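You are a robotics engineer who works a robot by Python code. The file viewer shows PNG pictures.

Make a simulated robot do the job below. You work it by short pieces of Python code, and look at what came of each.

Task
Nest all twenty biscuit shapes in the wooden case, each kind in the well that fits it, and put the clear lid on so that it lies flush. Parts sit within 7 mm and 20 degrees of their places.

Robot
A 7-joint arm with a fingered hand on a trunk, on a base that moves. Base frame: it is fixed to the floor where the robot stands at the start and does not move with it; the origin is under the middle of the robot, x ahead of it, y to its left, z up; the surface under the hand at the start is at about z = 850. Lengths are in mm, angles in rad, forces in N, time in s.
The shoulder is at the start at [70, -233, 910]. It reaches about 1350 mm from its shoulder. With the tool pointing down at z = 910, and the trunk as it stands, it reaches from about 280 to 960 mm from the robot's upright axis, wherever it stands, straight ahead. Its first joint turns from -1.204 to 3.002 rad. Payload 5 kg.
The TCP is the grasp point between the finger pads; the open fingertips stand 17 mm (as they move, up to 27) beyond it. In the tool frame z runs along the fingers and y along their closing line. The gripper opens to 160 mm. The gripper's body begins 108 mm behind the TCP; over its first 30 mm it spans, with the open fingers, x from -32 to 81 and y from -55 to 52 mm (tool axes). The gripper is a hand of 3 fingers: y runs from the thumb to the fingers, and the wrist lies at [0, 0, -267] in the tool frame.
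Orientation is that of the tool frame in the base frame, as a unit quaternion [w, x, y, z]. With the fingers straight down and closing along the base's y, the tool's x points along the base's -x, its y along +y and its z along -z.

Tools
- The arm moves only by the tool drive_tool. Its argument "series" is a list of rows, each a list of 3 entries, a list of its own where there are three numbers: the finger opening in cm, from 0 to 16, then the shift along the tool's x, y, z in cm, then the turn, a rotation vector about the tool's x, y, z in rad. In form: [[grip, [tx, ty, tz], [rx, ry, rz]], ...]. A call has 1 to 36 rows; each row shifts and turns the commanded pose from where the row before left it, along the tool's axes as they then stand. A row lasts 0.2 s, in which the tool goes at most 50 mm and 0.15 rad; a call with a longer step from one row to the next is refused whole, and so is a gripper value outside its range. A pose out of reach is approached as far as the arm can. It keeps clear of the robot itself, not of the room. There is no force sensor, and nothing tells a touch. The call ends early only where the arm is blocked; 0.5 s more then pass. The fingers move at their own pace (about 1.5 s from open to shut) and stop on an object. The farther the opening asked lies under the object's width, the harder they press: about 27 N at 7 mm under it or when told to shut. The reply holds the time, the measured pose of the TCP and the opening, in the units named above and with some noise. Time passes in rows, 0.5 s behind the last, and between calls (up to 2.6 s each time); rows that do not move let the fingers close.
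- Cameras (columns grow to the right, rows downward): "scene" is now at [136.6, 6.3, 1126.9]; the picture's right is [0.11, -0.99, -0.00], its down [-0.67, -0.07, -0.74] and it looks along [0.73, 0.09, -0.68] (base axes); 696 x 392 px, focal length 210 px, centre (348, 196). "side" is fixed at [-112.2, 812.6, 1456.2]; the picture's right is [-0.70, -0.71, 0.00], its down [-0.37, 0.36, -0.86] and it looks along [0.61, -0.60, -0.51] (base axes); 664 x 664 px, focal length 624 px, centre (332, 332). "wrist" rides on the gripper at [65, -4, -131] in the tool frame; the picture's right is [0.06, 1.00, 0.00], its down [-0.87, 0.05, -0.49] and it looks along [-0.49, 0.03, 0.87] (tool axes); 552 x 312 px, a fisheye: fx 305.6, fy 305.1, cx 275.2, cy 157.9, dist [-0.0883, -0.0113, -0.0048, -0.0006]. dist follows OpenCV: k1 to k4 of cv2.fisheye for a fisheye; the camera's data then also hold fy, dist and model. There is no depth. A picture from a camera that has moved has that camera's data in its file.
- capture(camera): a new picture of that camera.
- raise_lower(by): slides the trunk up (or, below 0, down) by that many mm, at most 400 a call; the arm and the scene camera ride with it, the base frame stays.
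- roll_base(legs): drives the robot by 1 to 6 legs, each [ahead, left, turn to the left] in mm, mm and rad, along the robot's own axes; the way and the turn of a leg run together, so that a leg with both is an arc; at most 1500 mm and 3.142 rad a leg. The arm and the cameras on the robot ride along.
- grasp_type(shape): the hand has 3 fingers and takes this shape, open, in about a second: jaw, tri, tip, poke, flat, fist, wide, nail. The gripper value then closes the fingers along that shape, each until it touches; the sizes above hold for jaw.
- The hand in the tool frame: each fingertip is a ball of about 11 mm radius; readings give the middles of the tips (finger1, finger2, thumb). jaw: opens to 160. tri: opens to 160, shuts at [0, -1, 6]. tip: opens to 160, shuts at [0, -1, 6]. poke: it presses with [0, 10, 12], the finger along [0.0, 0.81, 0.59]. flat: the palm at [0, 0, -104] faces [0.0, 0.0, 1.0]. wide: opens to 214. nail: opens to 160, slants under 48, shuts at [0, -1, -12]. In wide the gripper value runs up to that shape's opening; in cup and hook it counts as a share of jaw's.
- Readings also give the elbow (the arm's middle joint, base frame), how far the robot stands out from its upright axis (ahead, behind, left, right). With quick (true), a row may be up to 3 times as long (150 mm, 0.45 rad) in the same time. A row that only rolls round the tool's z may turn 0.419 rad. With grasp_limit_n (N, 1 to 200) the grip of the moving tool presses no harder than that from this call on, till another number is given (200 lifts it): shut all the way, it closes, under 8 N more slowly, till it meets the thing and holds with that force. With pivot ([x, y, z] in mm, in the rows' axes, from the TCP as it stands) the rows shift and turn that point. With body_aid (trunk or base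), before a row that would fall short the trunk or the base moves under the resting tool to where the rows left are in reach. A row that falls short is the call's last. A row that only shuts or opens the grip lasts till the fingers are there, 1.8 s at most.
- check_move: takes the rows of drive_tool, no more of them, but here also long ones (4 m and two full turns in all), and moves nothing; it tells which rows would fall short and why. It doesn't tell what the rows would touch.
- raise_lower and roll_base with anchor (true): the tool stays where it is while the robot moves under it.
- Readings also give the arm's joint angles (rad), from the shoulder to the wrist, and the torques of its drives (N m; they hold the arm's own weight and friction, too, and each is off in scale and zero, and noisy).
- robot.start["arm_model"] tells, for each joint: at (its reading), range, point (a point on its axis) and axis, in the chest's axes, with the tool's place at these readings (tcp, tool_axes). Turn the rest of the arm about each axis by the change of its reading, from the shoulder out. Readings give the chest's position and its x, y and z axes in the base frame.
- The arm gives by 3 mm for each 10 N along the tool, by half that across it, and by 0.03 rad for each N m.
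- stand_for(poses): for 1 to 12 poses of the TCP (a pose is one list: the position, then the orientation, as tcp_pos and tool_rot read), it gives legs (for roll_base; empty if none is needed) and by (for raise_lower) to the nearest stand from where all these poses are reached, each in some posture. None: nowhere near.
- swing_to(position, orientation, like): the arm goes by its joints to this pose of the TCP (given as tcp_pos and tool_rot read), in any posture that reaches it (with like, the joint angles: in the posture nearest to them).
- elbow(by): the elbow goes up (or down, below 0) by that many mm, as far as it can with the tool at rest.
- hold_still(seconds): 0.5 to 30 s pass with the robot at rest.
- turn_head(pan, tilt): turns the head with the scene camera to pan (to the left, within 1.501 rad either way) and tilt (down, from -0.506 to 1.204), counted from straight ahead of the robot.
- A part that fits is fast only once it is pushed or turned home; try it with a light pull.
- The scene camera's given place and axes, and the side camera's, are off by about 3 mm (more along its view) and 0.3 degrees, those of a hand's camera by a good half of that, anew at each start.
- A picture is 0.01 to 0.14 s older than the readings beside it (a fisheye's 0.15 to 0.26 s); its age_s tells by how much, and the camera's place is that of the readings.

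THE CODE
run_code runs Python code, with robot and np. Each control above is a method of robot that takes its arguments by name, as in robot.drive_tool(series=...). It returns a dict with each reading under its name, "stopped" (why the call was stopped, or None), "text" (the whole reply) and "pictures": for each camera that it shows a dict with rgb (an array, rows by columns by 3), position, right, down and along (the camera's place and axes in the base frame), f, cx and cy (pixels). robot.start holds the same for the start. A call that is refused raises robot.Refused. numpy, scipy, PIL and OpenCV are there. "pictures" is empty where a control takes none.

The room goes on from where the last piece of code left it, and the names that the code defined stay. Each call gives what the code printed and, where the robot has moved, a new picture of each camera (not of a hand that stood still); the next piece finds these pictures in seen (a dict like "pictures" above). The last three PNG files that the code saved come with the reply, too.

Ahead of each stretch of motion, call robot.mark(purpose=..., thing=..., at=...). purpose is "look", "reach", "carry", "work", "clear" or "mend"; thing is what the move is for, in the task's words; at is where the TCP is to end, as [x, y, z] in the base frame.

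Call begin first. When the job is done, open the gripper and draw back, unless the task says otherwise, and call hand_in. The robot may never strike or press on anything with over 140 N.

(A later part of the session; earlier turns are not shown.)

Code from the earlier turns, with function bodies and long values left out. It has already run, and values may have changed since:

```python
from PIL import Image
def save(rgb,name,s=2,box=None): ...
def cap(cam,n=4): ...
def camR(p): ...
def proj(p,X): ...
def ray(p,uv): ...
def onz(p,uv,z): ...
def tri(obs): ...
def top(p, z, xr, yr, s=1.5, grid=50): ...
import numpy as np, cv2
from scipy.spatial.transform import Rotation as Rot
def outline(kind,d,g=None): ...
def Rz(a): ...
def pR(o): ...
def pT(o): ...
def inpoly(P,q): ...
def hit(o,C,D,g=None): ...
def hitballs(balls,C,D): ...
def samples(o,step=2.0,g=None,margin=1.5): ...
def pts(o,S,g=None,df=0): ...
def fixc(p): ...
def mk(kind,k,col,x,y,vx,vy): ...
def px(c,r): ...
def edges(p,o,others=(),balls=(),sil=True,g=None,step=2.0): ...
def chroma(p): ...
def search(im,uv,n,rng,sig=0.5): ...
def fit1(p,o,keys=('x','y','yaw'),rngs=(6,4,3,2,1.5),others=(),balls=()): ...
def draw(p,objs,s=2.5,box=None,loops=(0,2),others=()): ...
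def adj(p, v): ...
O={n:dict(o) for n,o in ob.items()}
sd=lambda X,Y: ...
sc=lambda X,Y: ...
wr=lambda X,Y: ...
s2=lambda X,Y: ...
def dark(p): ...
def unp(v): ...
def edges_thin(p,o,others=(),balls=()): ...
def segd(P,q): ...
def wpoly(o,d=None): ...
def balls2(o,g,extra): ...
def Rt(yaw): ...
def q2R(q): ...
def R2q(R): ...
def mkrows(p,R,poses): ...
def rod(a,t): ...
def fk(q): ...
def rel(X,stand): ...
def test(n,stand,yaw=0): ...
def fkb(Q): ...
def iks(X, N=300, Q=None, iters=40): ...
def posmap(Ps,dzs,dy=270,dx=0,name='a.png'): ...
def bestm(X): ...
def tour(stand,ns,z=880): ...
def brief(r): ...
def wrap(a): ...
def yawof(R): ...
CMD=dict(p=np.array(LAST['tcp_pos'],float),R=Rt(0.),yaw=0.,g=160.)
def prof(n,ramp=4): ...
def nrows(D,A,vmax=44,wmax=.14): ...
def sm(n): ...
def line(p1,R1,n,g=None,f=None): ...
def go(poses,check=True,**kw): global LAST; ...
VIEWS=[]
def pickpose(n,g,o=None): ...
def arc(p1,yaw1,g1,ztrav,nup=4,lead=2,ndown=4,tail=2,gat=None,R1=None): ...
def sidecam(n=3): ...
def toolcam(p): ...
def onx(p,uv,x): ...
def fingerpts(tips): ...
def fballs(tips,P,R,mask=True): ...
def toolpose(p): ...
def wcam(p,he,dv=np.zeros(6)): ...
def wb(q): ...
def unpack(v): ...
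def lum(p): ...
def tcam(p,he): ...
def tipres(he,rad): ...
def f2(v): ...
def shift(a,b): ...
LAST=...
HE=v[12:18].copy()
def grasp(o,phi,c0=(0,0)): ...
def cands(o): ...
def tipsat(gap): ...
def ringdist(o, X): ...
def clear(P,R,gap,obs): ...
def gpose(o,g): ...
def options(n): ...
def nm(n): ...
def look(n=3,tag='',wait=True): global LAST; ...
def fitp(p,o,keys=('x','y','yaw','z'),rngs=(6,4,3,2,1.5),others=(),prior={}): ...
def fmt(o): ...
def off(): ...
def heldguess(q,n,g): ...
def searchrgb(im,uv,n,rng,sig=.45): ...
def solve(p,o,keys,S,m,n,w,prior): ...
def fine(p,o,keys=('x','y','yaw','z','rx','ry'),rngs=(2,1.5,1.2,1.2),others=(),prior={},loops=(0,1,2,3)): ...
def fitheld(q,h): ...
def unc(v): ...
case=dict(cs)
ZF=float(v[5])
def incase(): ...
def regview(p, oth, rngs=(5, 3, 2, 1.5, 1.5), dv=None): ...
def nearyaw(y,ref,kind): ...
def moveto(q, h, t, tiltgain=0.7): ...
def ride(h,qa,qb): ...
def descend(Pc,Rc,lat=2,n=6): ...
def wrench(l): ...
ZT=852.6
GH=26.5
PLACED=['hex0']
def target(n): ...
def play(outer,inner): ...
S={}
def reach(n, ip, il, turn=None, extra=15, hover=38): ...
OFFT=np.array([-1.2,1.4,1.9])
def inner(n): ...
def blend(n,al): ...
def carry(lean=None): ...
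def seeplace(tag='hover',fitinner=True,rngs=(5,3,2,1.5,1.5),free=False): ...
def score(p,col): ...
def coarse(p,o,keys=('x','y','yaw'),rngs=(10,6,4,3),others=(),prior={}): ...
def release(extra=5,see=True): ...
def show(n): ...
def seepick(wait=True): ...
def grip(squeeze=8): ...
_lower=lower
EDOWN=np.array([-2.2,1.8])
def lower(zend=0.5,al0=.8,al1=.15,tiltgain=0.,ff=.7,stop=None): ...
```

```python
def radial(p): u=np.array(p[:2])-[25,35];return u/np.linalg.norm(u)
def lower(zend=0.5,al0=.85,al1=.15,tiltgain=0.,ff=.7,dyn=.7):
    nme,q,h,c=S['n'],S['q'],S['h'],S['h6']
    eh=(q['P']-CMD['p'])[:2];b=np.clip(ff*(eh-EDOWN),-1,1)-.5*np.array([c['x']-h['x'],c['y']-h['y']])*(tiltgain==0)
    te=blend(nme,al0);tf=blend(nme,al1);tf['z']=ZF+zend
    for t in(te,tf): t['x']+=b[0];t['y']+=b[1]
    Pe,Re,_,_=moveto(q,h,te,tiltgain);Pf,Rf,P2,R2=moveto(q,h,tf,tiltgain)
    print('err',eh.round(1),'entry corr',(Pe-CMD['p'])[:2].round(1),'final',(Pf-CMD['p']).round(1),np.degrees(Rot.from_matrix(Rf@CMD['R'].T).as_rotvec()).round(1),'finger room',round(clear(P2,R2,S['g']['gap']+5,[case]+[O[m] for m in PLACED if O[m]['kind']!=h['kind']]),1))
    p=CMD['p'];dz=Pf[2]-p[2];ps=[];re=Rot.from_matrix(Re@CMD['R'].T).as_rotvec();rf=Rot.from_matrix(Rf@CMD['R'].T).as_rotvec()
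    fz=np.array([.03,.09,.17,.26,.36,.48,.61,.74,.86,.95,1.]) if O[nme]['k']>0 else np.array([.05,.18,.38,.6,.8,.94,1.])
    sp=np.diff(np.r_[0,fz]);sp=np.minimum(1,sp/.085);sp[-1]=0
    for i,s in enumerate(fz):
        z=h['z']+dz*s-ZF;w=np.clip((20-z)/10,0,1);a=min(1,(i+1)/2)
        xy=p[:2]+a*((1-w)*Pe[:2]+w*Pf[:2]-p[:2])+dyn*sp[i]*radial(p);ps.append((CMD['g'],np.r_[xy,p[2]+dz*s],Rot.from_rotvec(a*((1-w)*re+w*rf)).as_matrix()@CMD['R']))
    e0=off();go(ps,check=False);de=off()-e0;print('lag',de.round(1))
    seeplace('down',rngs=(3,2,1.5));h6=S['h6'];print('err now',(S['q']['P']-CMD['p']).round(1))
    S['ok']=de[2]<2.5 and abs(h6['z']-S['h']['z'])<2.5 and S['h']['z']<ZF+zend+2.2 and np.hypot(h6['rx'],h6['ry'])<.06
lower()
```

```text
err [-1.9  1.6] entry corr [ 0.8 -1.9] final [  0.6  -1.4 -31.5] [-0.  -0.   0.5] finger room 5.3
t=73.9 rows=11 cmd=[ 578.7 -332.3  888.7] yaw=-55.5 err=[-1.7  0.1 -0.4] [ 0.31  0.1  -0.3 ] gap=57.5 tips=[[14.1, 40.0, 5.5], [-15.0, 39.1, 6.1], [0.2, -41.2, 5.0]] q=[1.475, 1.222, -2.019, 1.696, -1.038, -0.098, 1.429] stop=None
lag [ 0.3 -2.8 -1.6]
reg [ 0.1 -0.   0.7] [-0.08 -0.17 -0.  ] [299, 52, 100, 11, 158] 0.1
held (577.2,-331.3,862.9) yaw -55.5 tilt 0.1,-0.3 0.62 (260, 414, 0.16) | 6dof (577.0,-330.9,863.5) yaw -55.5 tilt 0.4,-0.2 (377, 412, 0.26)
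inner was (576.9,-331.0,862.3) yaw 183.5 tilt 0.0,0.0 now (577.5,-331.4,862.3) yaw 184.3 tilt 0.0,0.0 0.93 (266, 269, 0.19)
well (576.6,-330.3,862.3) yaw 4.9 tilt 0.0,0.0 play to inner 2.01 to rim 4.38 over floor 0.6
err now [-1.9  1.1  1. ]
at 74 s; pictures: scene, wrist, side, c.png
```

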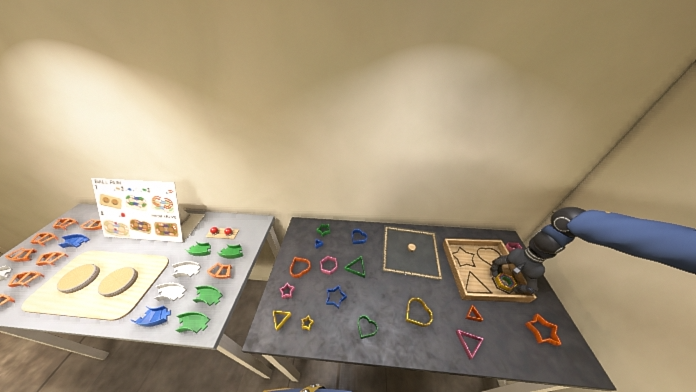

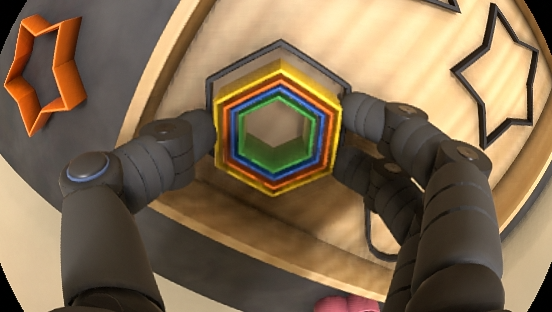

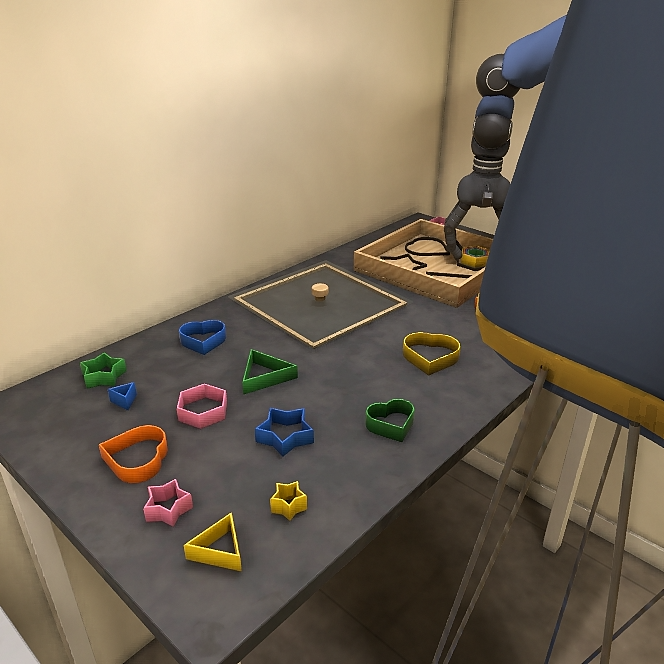

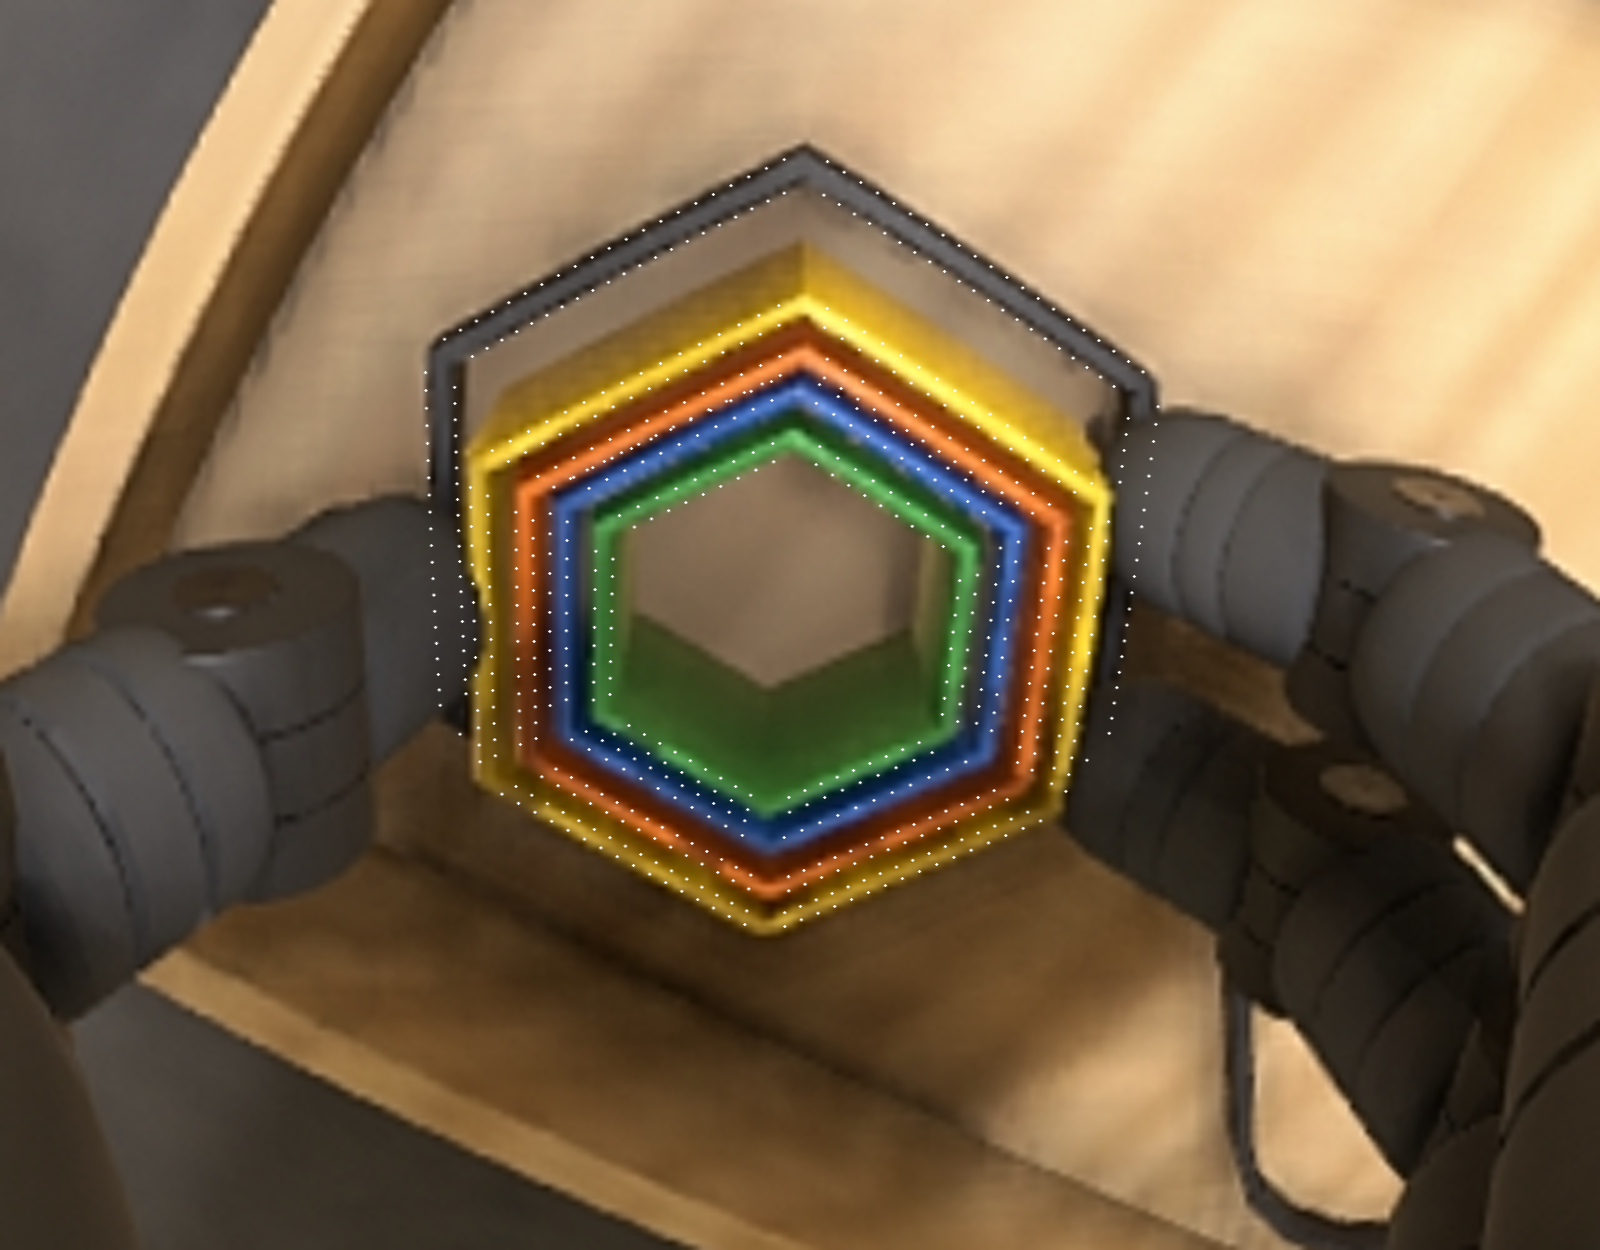

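```python
EDOWN=np.array([-2.05,1.5])
import functools
_lower2=lower
def lower(**kw): kw.setdefault('dyn',.2);_lower2(**kw)
def reach(n,ip,il,turn=None,extra=15,hover=38):
    pk,pl=options(n);assert pk[ip][0]==pl[il][0];g=pk[ip][1];P,y=gpose(O[n],g)
    y=y+2*np.pi*(np.round((np.radians(60)-y)/(2*np.pi)) if turn is None else turn)
    y2=y+wrap(pl[il][2]-y)
    print(n,pk[ip][0],'yaw',round(np.degrees(y)),'->',round(np.degrees(y2)),'gap',round(g['gap'],1),'room',round(pk[ip][3],1),round(pl[il][3],1),round(pl[il][4],1))
    Ph=P+[0,0,hover]-OFFT
    ps=arc(Ph,y,g['gap']+extra,ZT+GH+70,nup=6,lead=3,tail=1,gat=4)
    u=np.r_[radial(CMD['p']),0]
    for i,a in enumerate((.5,.9,.9)): ps[i]=(ps[i][0],ps[i][1]-a*u,ps[i][2])
    P2,_=gpose(target(n),pl[il][1])
    t=robot.check_move(series=mkrows(CMD['p'],CMD['R'],ps[3::4]+[ps[-1],(50,P,Rt(y)),(50,P+[0,0,70],Rt(y)),(50,(P+P2)/2+[0,0,70],Rt((y+y2)/2)),(50,P2+[0,0,70],Rt(y2)),(50,P2,Rt(y2))]))['text']
    if not t.startswith('every row'): raise Exception(t)
    S.clear();S.update(n=n,g=g,g2=pl[il][1],y2=y2,extra=extra)
    robot.mark(purpose='reach',thing=nm(n),at=P.tolist())
    go(ps,check=False)
    seepick()
release(extra=7)
show('hex4')
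reach('hex4',0,0,turn=0)
assert S['ok']
grip()
assert S['ok']
carry()
```

```text
t=75.3 rows=1 cmd=[ 578.7 -332.3  888.7] yaw=-55.5 err=[-1.7  0.1 -0.2] [ 0.41  0.04 -0.3 ] gap=66.2 tips=[[14.9, 44.3, 6.1], [-14.8, 44.1, 6.6], [0.3, -44.9, 5.1]] q=[1.475, 1.222, -2.019, 1.696, -1.038, -0.098, 1.429] stop=None
reg [0.2 0.1 0.7] [-0.07 -0.16 -0.  ] [298, 61, 112, 10, 156] 0.11
released (576.9,-331.0,862.3) yaw -55.7 tilt 0.0,0.0 (318, 372, 0.14) | 6dof (576.6,-330.7,862.7) yaw -55.8 tilt 0.5,0.5 (371, 371, 0.15)
hex4 pick [(0, 'flat', -42, 32), (1, 'flat', 18, 12), (2, 'flat', 78, 37), (3, 'flat', 138, 17), (4, 'flat', -162, 6), (5, 'flat', -102, 49)] 
   place [(0, 'flat', -55, 3.1, 11), (1, 'flat', 5, -3.9, 16), (2, 'flat', 65, -7.6, 23), (3, 'flat', 125, -7.6, 26), (4, 'flat', -175, -8.1, 27), (5, 'flat', -115, 3.1, 11)]
hex4 flat yaw -42 -> -55 gap 68.4 room 31.5 3.1 10.8
t=80.9 rows=25 cmd=[566.6 409.9 915.2] yaw=-41.6 err=[1.4 1.6 2.6] [ 0.   0.  -0.2] gap=82.9 tips=[[14.5, 51.3, 6.4], [-15.0, 52.3, 6.6], [0.5, -54.3, 5.2]] q=[1.456, 0.098, -1.939, 1.71, -1.211, -0.169, 2.332] stop=None
was (565.4,411.3,852.6) yaw 18.4 tilt 0.0,0.0 now (565.7,412.6,852.4) yaw 19.3 tilt 0.0,0.0 0.69 (543, 554, 0.39)  free z 852.4 (544, 554, 0.4)
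t=84.0 rows=7 cmd=[564.8 411.3 876. ] yaw=-40.7 err=[1.5 2.9 0. ] [ 0.08  0.21 -0.5 ] gap=65.3 tips=[[15.4, 43.9, 5.3], [-15.6, 43.6, 5.8], [0.5, -43.3, 4.5]] q=[1.422, 0.084, -1.976, 1.67, -1.168, -0.188, 2.293] stop=None
gripped (567.0,414.4,852.1) yaw 19.3 tilt 0.0,0.0 0.48 (251, 469, 0.46) free z 851.8 gh 25.0
Traceback (most recent call last):
  File "code43", line 27, in <module>
    assert S['ok']
           ~^^^^^^
AssertionError
at 84 s; pictures: scene, wrist, side, c.png, b.png
```

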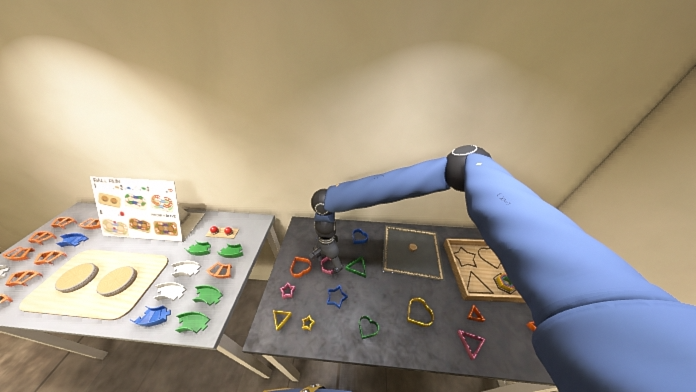

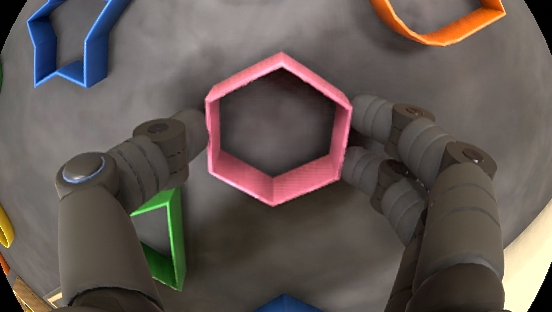

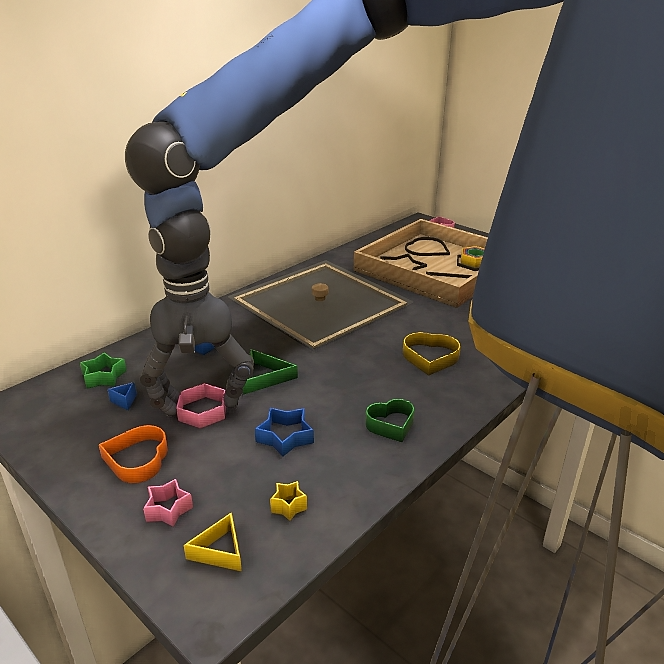

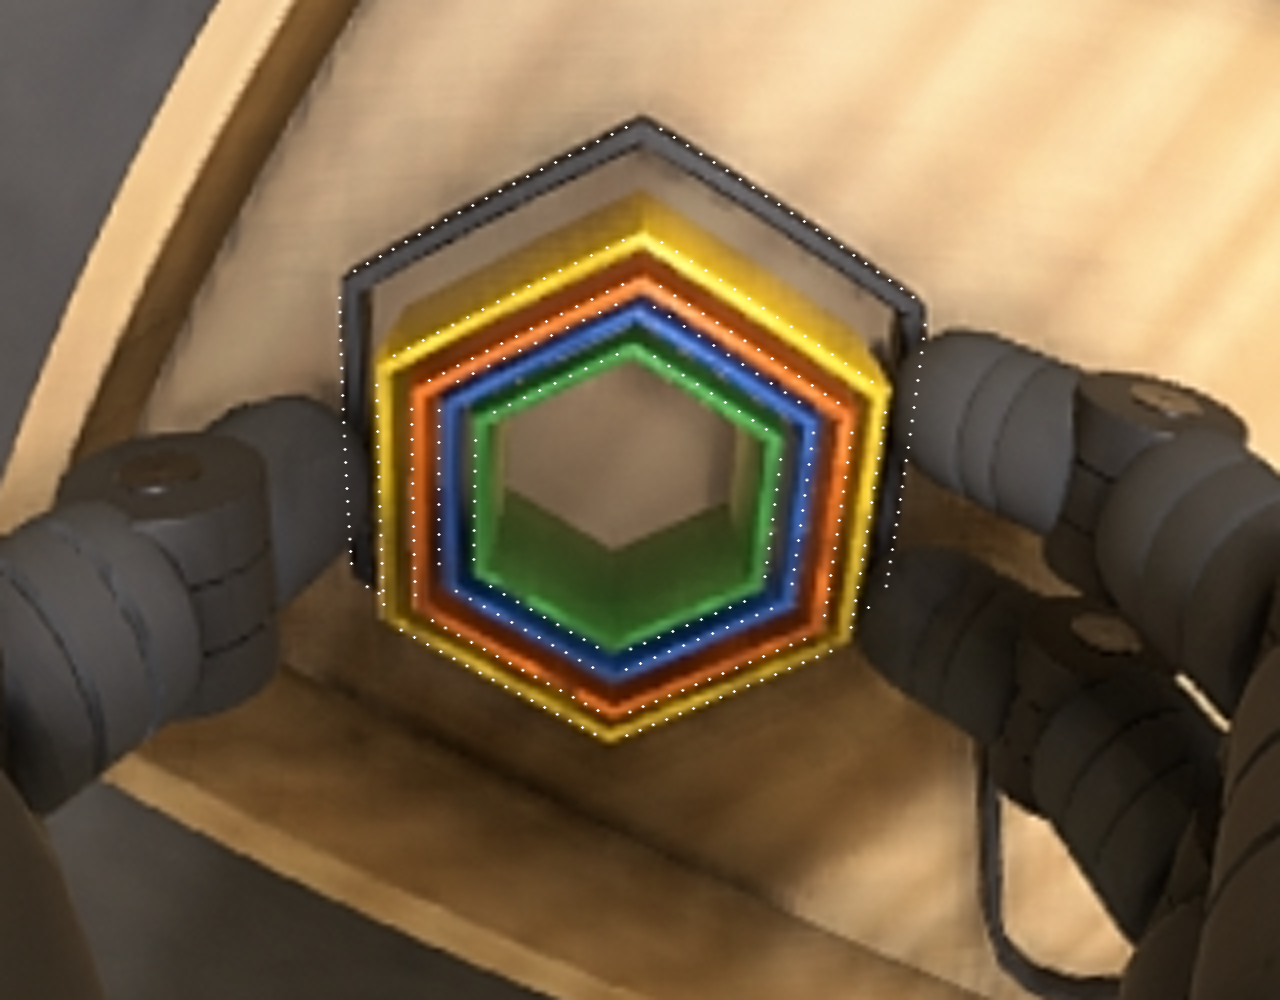

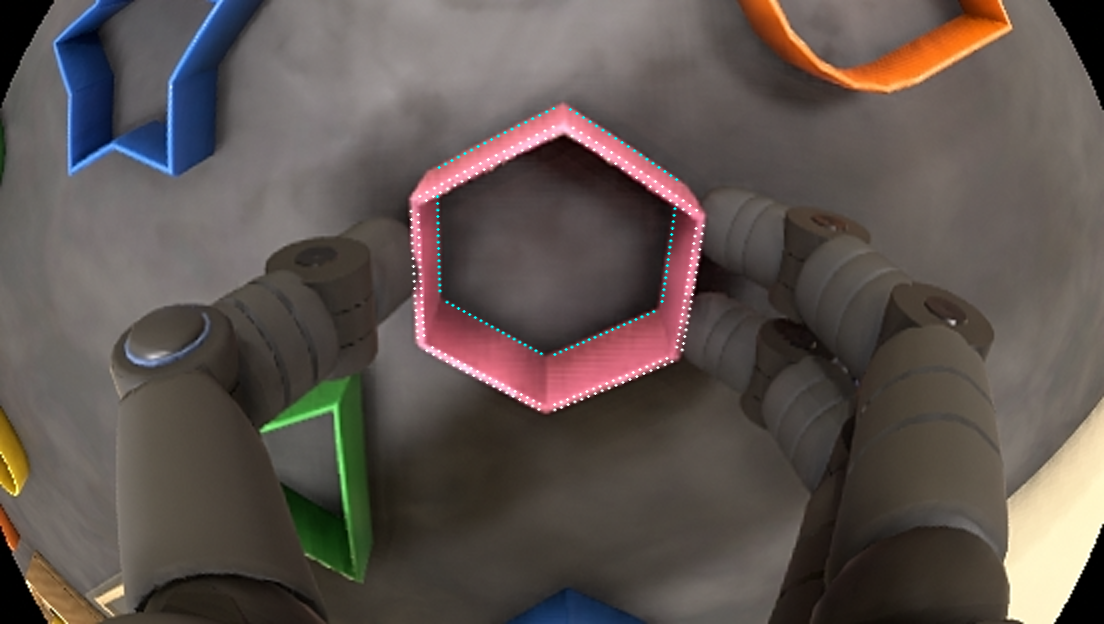

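```python
def score(p,col):
    k='sc2_'+col
    if k not in p:
        im=np.asarray(p['rgb'],float);r,g,b=np.moveaxis(im/(im.sum(2,keepdims=True)+25),2,0)
        s={'green':g-np.maximum(r,b)+.02,'blue':b-np.maximum(r,g)-.02,'pink':r-g-1.6*np.maximum(0,g-b)-.07,'orange':np.minimum(r-1.55*g,(g-1.5*b)),'yellow':np.minimum(np.minimum(g-1.9*b,1.5*g-r),r-g+.03)}[col]
        p[k]=np.clip(s,-.08,.12)*1000
    return p[k]
a,s=coarse(S['q'],S['h'],rngs=(4,3));print(fmt(a),s)
carry()
```

```text
(565.9,415.1,852.1) yaw 18.5 tilt 0.0,0.0 0.6739130434782609
t=89.5 rows=25 cmd=[ 578.  -331.8  918.4] yaw=-55.5 err=[-2.3  2.8 -0.3] [-0.1   0.05 -0.17] gap=65.2 tips=[[15.0, 43.3, 6.5], [-15.6, 43.6, 5.8], [0.5, -43.3, 4.5]] q=[1.623, 1.225, -2.147, 1.745, -1.052, -0.079, 1.47] stop=None
reg [-0.3 -0.4  1. ] [-0.1  -0.17 -0.08] [313, 58, 96, 11, 199] 0.1
held (576.8,-330.0,894.1) yaw 4.4 tilt -0.5,-0.3 0.93 (254, 467, 0.28) | 6dof (576.1,-329.7,894.5) yaw 4.2 tilt 0.1,1.1 (425, 467, 0.31)
inner was (576.9,-331.0,862.3) yaw -55.7 tilt 0.0,0.0 now (576.8,-330.7,862.3) yaw -55.7 tilt 0.0,0.0 0.95 (207, 211, 0.24)
well (576.6,-330.3,862.3) yaw 4.9 tilt 0.0,0.0 play to inner 1.64 to rim 1.12 over floor 31.9
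at 90 s; pictures: scene, wrist, side, c.png
```

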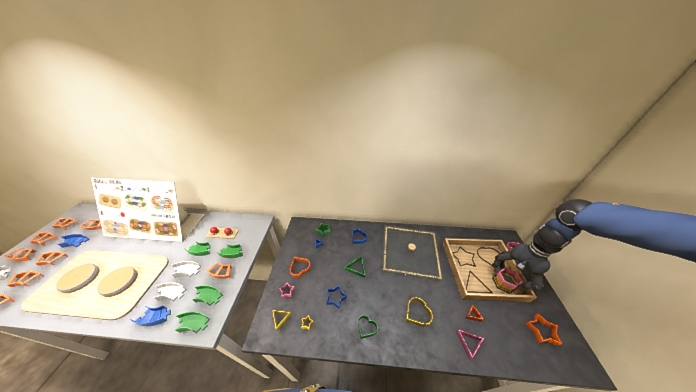

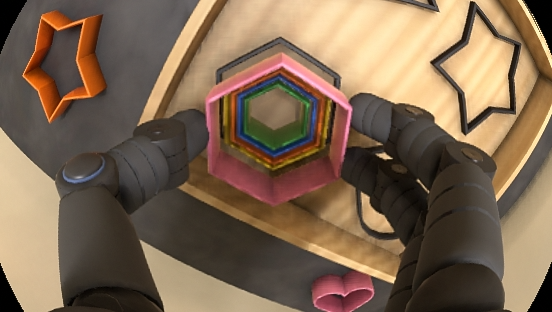

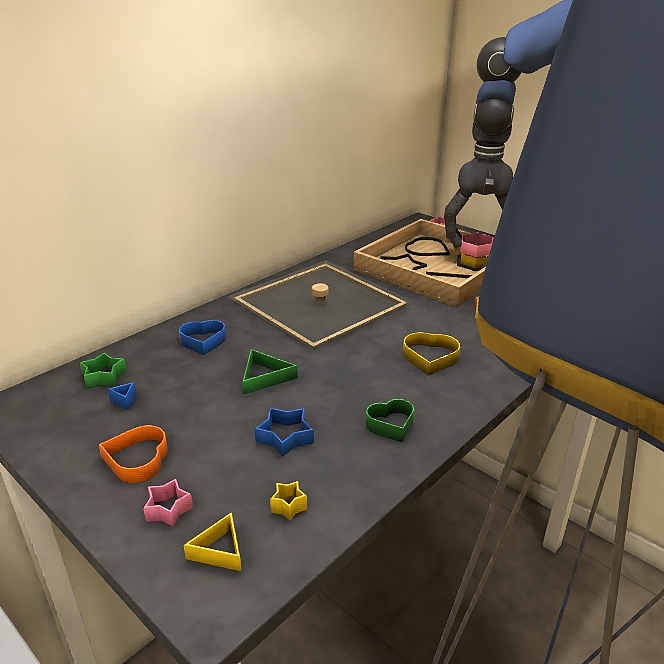

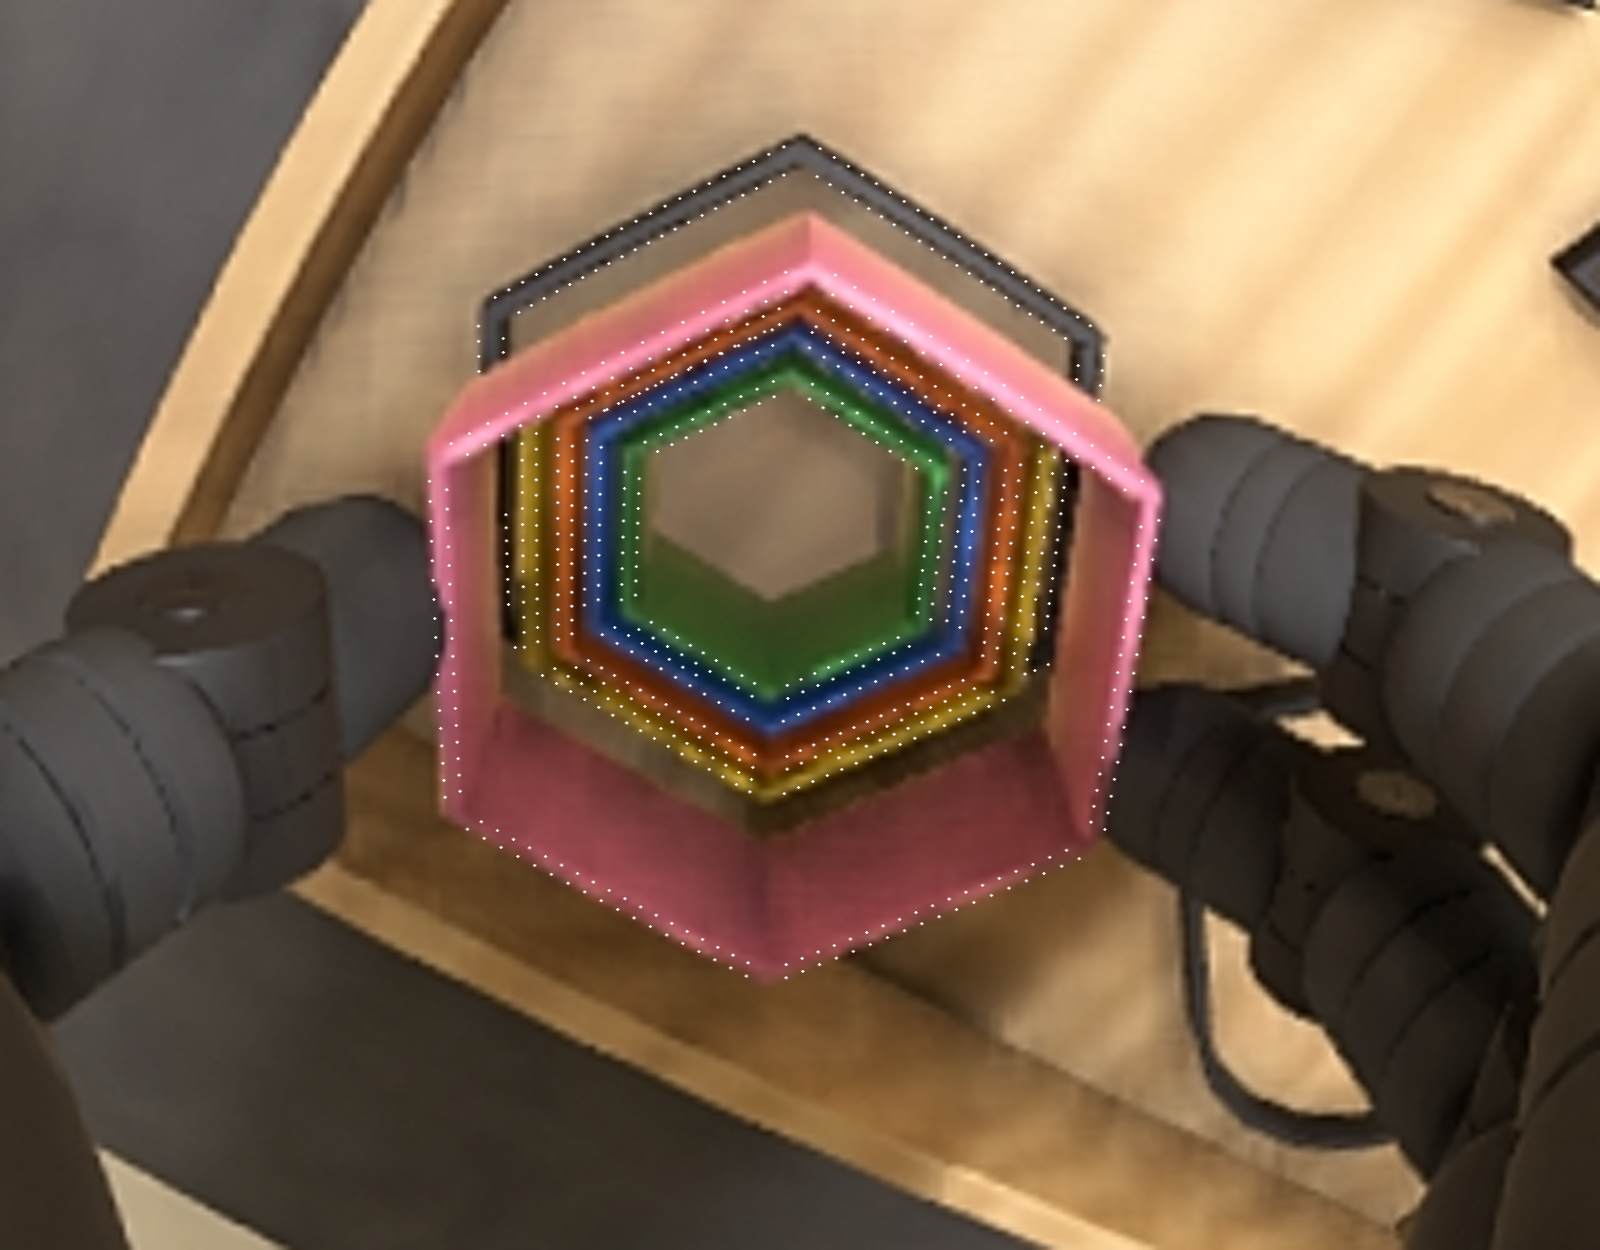

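```python
lower(al1=0.,zend=.8)
print(S['ok'],LAST['joint torques'])
```

```text
err [-2.4  2.7] entry corr [0. 0.] final [ -0.1   0.4 -31.1] [-0.   0.   0.4] finger room 1.7
t=92.6 rows=11 cmd=[ 577.8 -331.4  887.3] yaw=-55.1 err=[-1.   1.7  1.5] [-0.1   0.31 -0.19] gap=65.2 tips=[[15.0, 43.3, 6.5], [-15.6, 43.6, 5.8], [0.5, -43.3, 4.5]] q=[1.569, 1.203, -2.147, 1.709, -1.004, -0.084, 1.45] stop=None
lag [ 1.  -1.   1.8]
reg [-0.2 -0.2  0.3] [-0.18 -0.25 -0.02] [307, 63, 87, 24, 153] 0.12
held (576.8,-330.3,863.9) yaw 5.0 tilt -0.4,-0.2 0.65 (288, 468, 0.21) | 6dof (575.8,-329.6,865.0) yaw 4.8 tilt 0.6,1.5 (431, 464, 0.24)
inner was (576.8,-330.7,862.3) yaw -55.7 tilt 0.0,0.0 now (576.9,-330.8,862.3) yaw -55.8 tilt 0.0,0.0 1.0 (308, 308, 0.13)
well (576.6,-330.3,862.3) yaw 4.9 tilt 0.0,0.0 play to inner 1.56 to rim 1.33 over floor 1.6
err now [-2.2  1.9  1.6]
True [31.6, 0.35, 17.62, -2.04, -0.32, -0.04, 0.17]
at 93 s; pictures: scene, wrist, side, c.png
```

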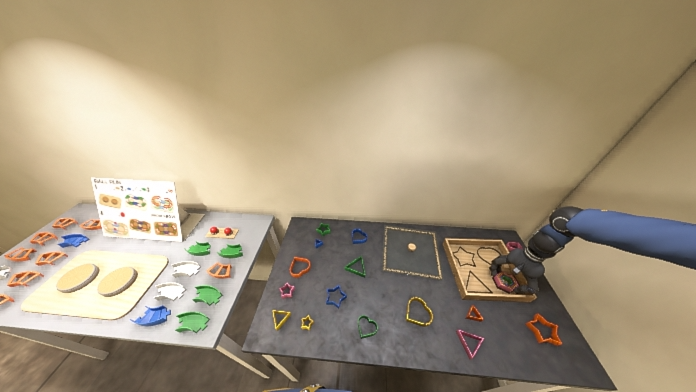

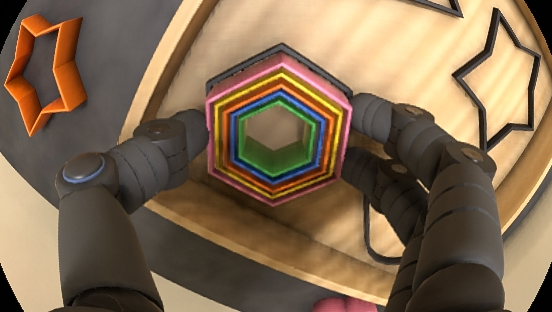

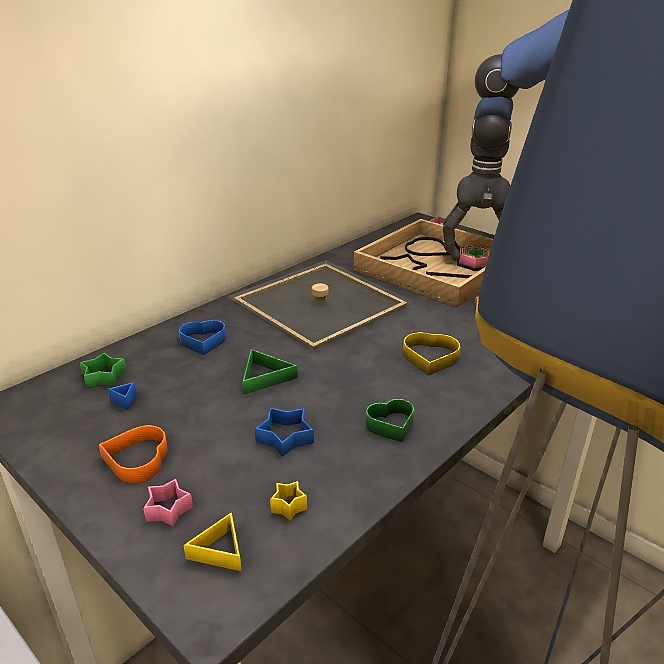

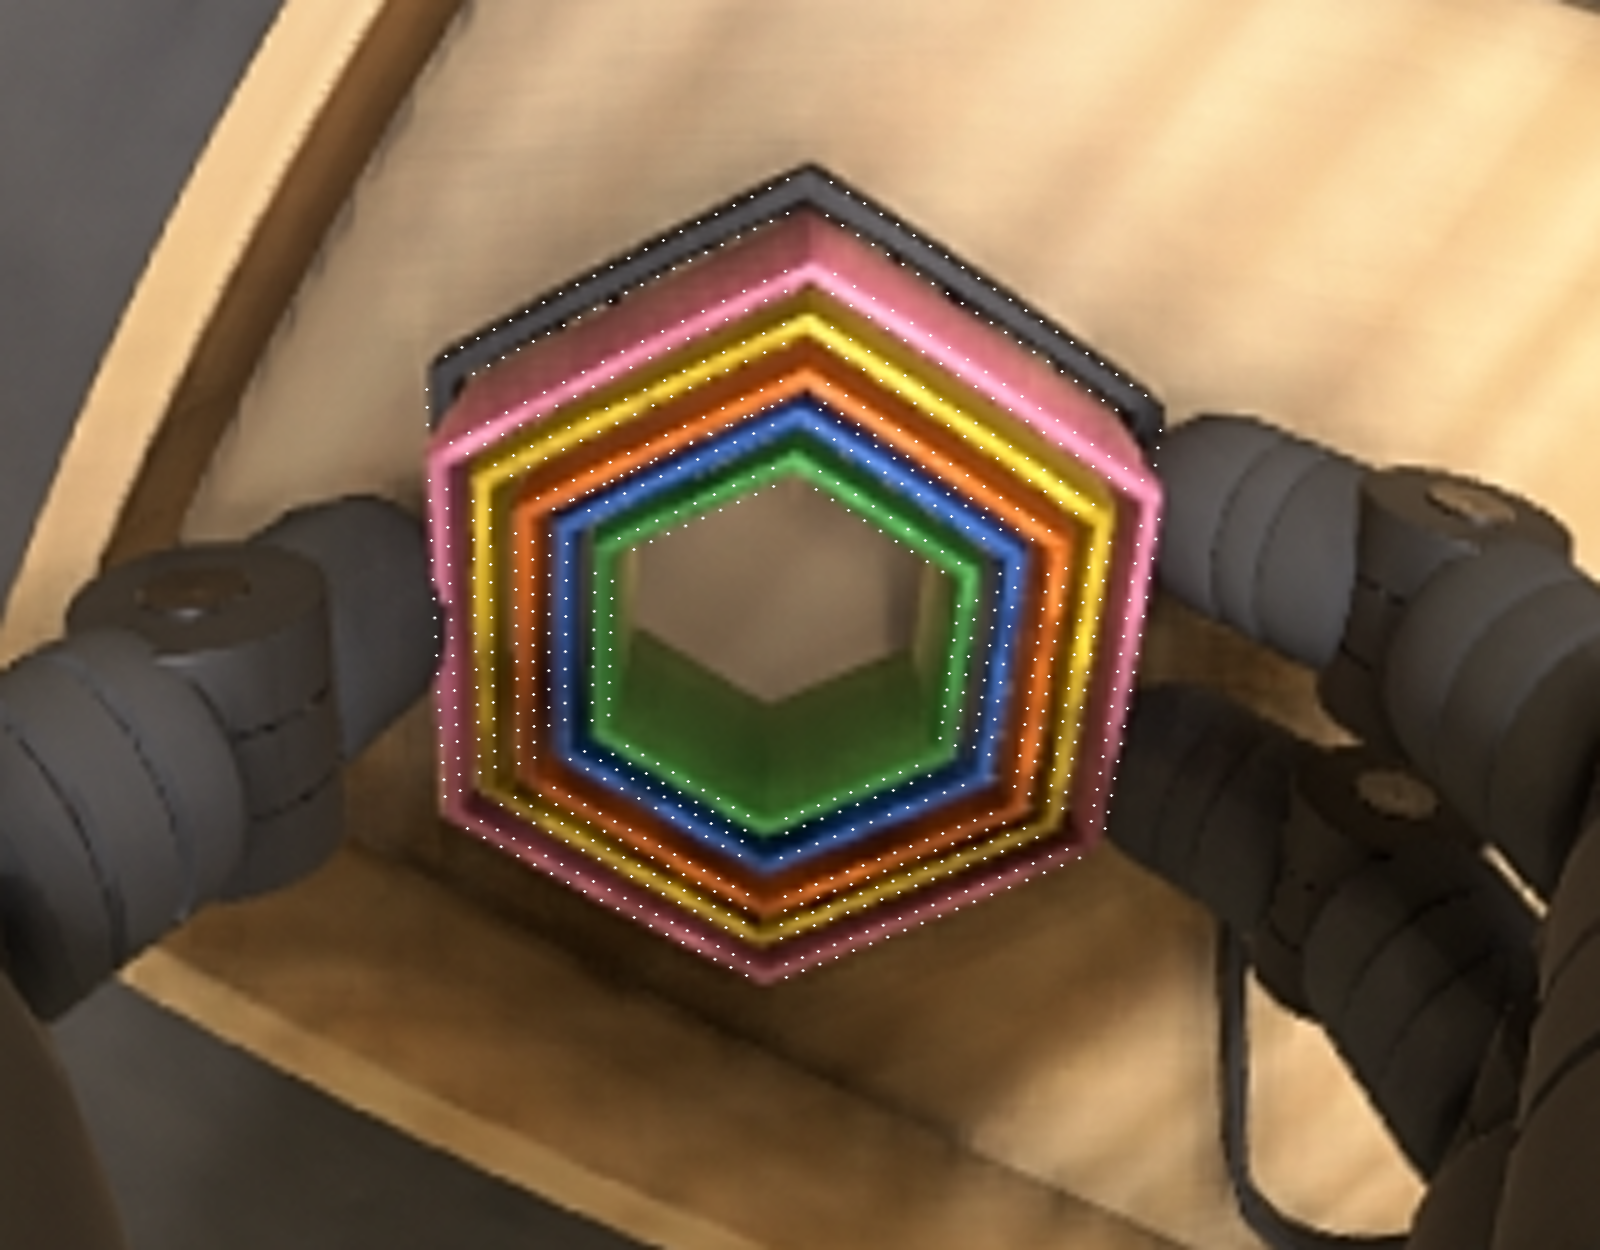

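```python
release(extra=5)
O['heart0'].update(x=762,y=-452)
for m in range(5): show('heart%d'%m)
def nrows(D,A,vmax=46,wmax=.147):
    for n in range(3,60):
        s=np.diff(np.r_[0,prof(n)]).max()
        if D*s<=vmax and abs(A)*s<=wmax and n>=np.sqrt(D/4.): return n
def reach(n,ip,il,turn=None,extra=15,hover=38,turn2=0):
    pk,pl=options(n);assert pk[ip][0]==pl[il][0];g=pk[ip][1];P,y=gpose(O[n],g)
    y=y+2*np.pi*(np.round((np.radians(60)-y)/(2*np.pi)) if turn is None else turn)
    y2=y+wrap(pl[il][2]-y)+2*np.pi*turn2
    print(n,pk[ip][0],'yaw',round(np.degrees(y)),'->',round(np.degrees(y2)),'gap',round(g['gap'],1),'room',round(pk[ip][3],1),round(pl[il][3],1),round(pl[il][4],1))
    Ph=P+[0,0,hover]-OFFT
    ps=arc(Ph,y,g['gap']+extra,ZT+GH+70,nup=6,lead=3,tail=1,gat=4)
    u=np.r_[radial(CMD['p']),0]
    for i,a in enumerate((.5,.9,.9)): ps[i]=(ps[i][0],ps[i][1]-a*u,ps[i][2])
    P2,_=gpose(target(n),pl[il][1])
    t=robot.check_move(series=mkrows(CMD['p'],CMD['R'],ps[3::4]+[ps[-1],(50,P,Rt(y)),(50,P+[0,0,70],Rt(y)),(50,(P+P2)/2+[0,0,70],Rt((y+y2)/2)),(50,P2+[0,0,70],Rt(y2)),(50,P2,Rt(y2))]))['text']
    if not t.startswith('every row'): raise Exception(t)
    S.clear();S.update(n=n,g=g,g2=pl[il][1],y2=y2,extra=extra)
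    robot.mark(purpose='reach',thing=nm(n),at=P.tolist())
    go(ps,check=False)
    seepick()
reach('heart0',2,2,turn=0,turn2=1)
Image.fromarray(draw(S['q'],[S['a']],2.5,loops=(0,1,2,3))).save('a.png')
```

```text
t=94.0 rows=1 cmd=[ 577.8 -331.4  887.3] yaw=-55.1 err=[-1.1  1.5  1.7] [-0.1   0.31 -0.19] gap=72.6 tips=[[14.5, 47.1, 5.9], [-15.3, 46.6, 6.0], [0.2, -48.4, 5.0]] q=[1.569, 1.203, -2.147, 1.709, -1.004, -0.084, 1.449] stop=None
reg [-0.2 -0.2  0.3] [-0.16 -0.26 -0.01] [307, 69, 88, 24, 155] 0.12
released (576.6,-330.3,862.3) yaw 4.7 tilt 0.0,0.0 (339, 403, 0.16) | 6dof (576.3,-329.9,862.7) yaw 4.7 tilt 0.4,0.4 (399, 403, 0.2)
heart0 pick [(0, 'v', -134, 14), (1, 'A', -179, -7), (2, 'B', -89, 54)] 
   place [(0, 'v', 95, 2.1, 26), (1, 'A', 50, 7.5, 32), (2, 'B', 140, 6.9, 32)]
heart1 pick [(0, 'v', 64, 99), (1, 'A', 19, 72), (2, 'B', 109, 62)] 
   place [(0, 'v', 95, -0.4, 23), (1, 'A', 50, 5.6, 32), (2, 'B', 140, 5.3, 32)]
heart2 pick [(0, 'v', 56, 57), (1, 'A', 11, 77), (2, 'B', 101, 45)] 
   place [(0, 'v', 95, -2.8, 21), (1, 'A', 50, 3.8, 31), (2, 'B', 140, 3.8, 31)]
heart3 pick [(0, 'v', -49, 49), (1, 'A', -94, 12), (2, 'B', -4, 68)] 
   place [(0, 'v', 95, -5.7, 18), (1, 'A', 50, 1.8, 30), (2, 'B', 140, 2.5, 30)]
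heart4 pick [(0, 'v', 34, 82), (1, 'A', -11, 56), (2, 'B', 79, 99)] 
   place [(0, 'v', 95, -8.1, 16), (1, 'A', 50, -0.3, 30), (2, 'B', 140, 1.2, 30)]
heart0 B yaw -89 -> 140 gap 55.9 room 54.1 6.9 32.1
t=97.4 rows=13 cmd=[ 759.2 -459.6  915.2] yaw=-88.8 err=[-3.3  0.3  0. ] [ 0.24  0.08 -0.44] gap=71.5 tips=[[15.1, 46.0, 6.1], [-15.3, 46.6, 6.0], [0.2, -48.4, 5.0]] q=[1.485, 0.962, -2.028, 1.033, -1.08, 0.215, 1.691] stop=None
was (762.0,-452.0,852.6) yaw -43.8 tilt 0.0,0.0 now (762.8,-452.4,852.9) yaw -43.6 tilt 0.0,0.0 0.73 (436, 458, 0.33)  free z 853.0 (437, 458, 0.33)
at 98 s; pictures: scene, wrist, side, c.png, a.png
```

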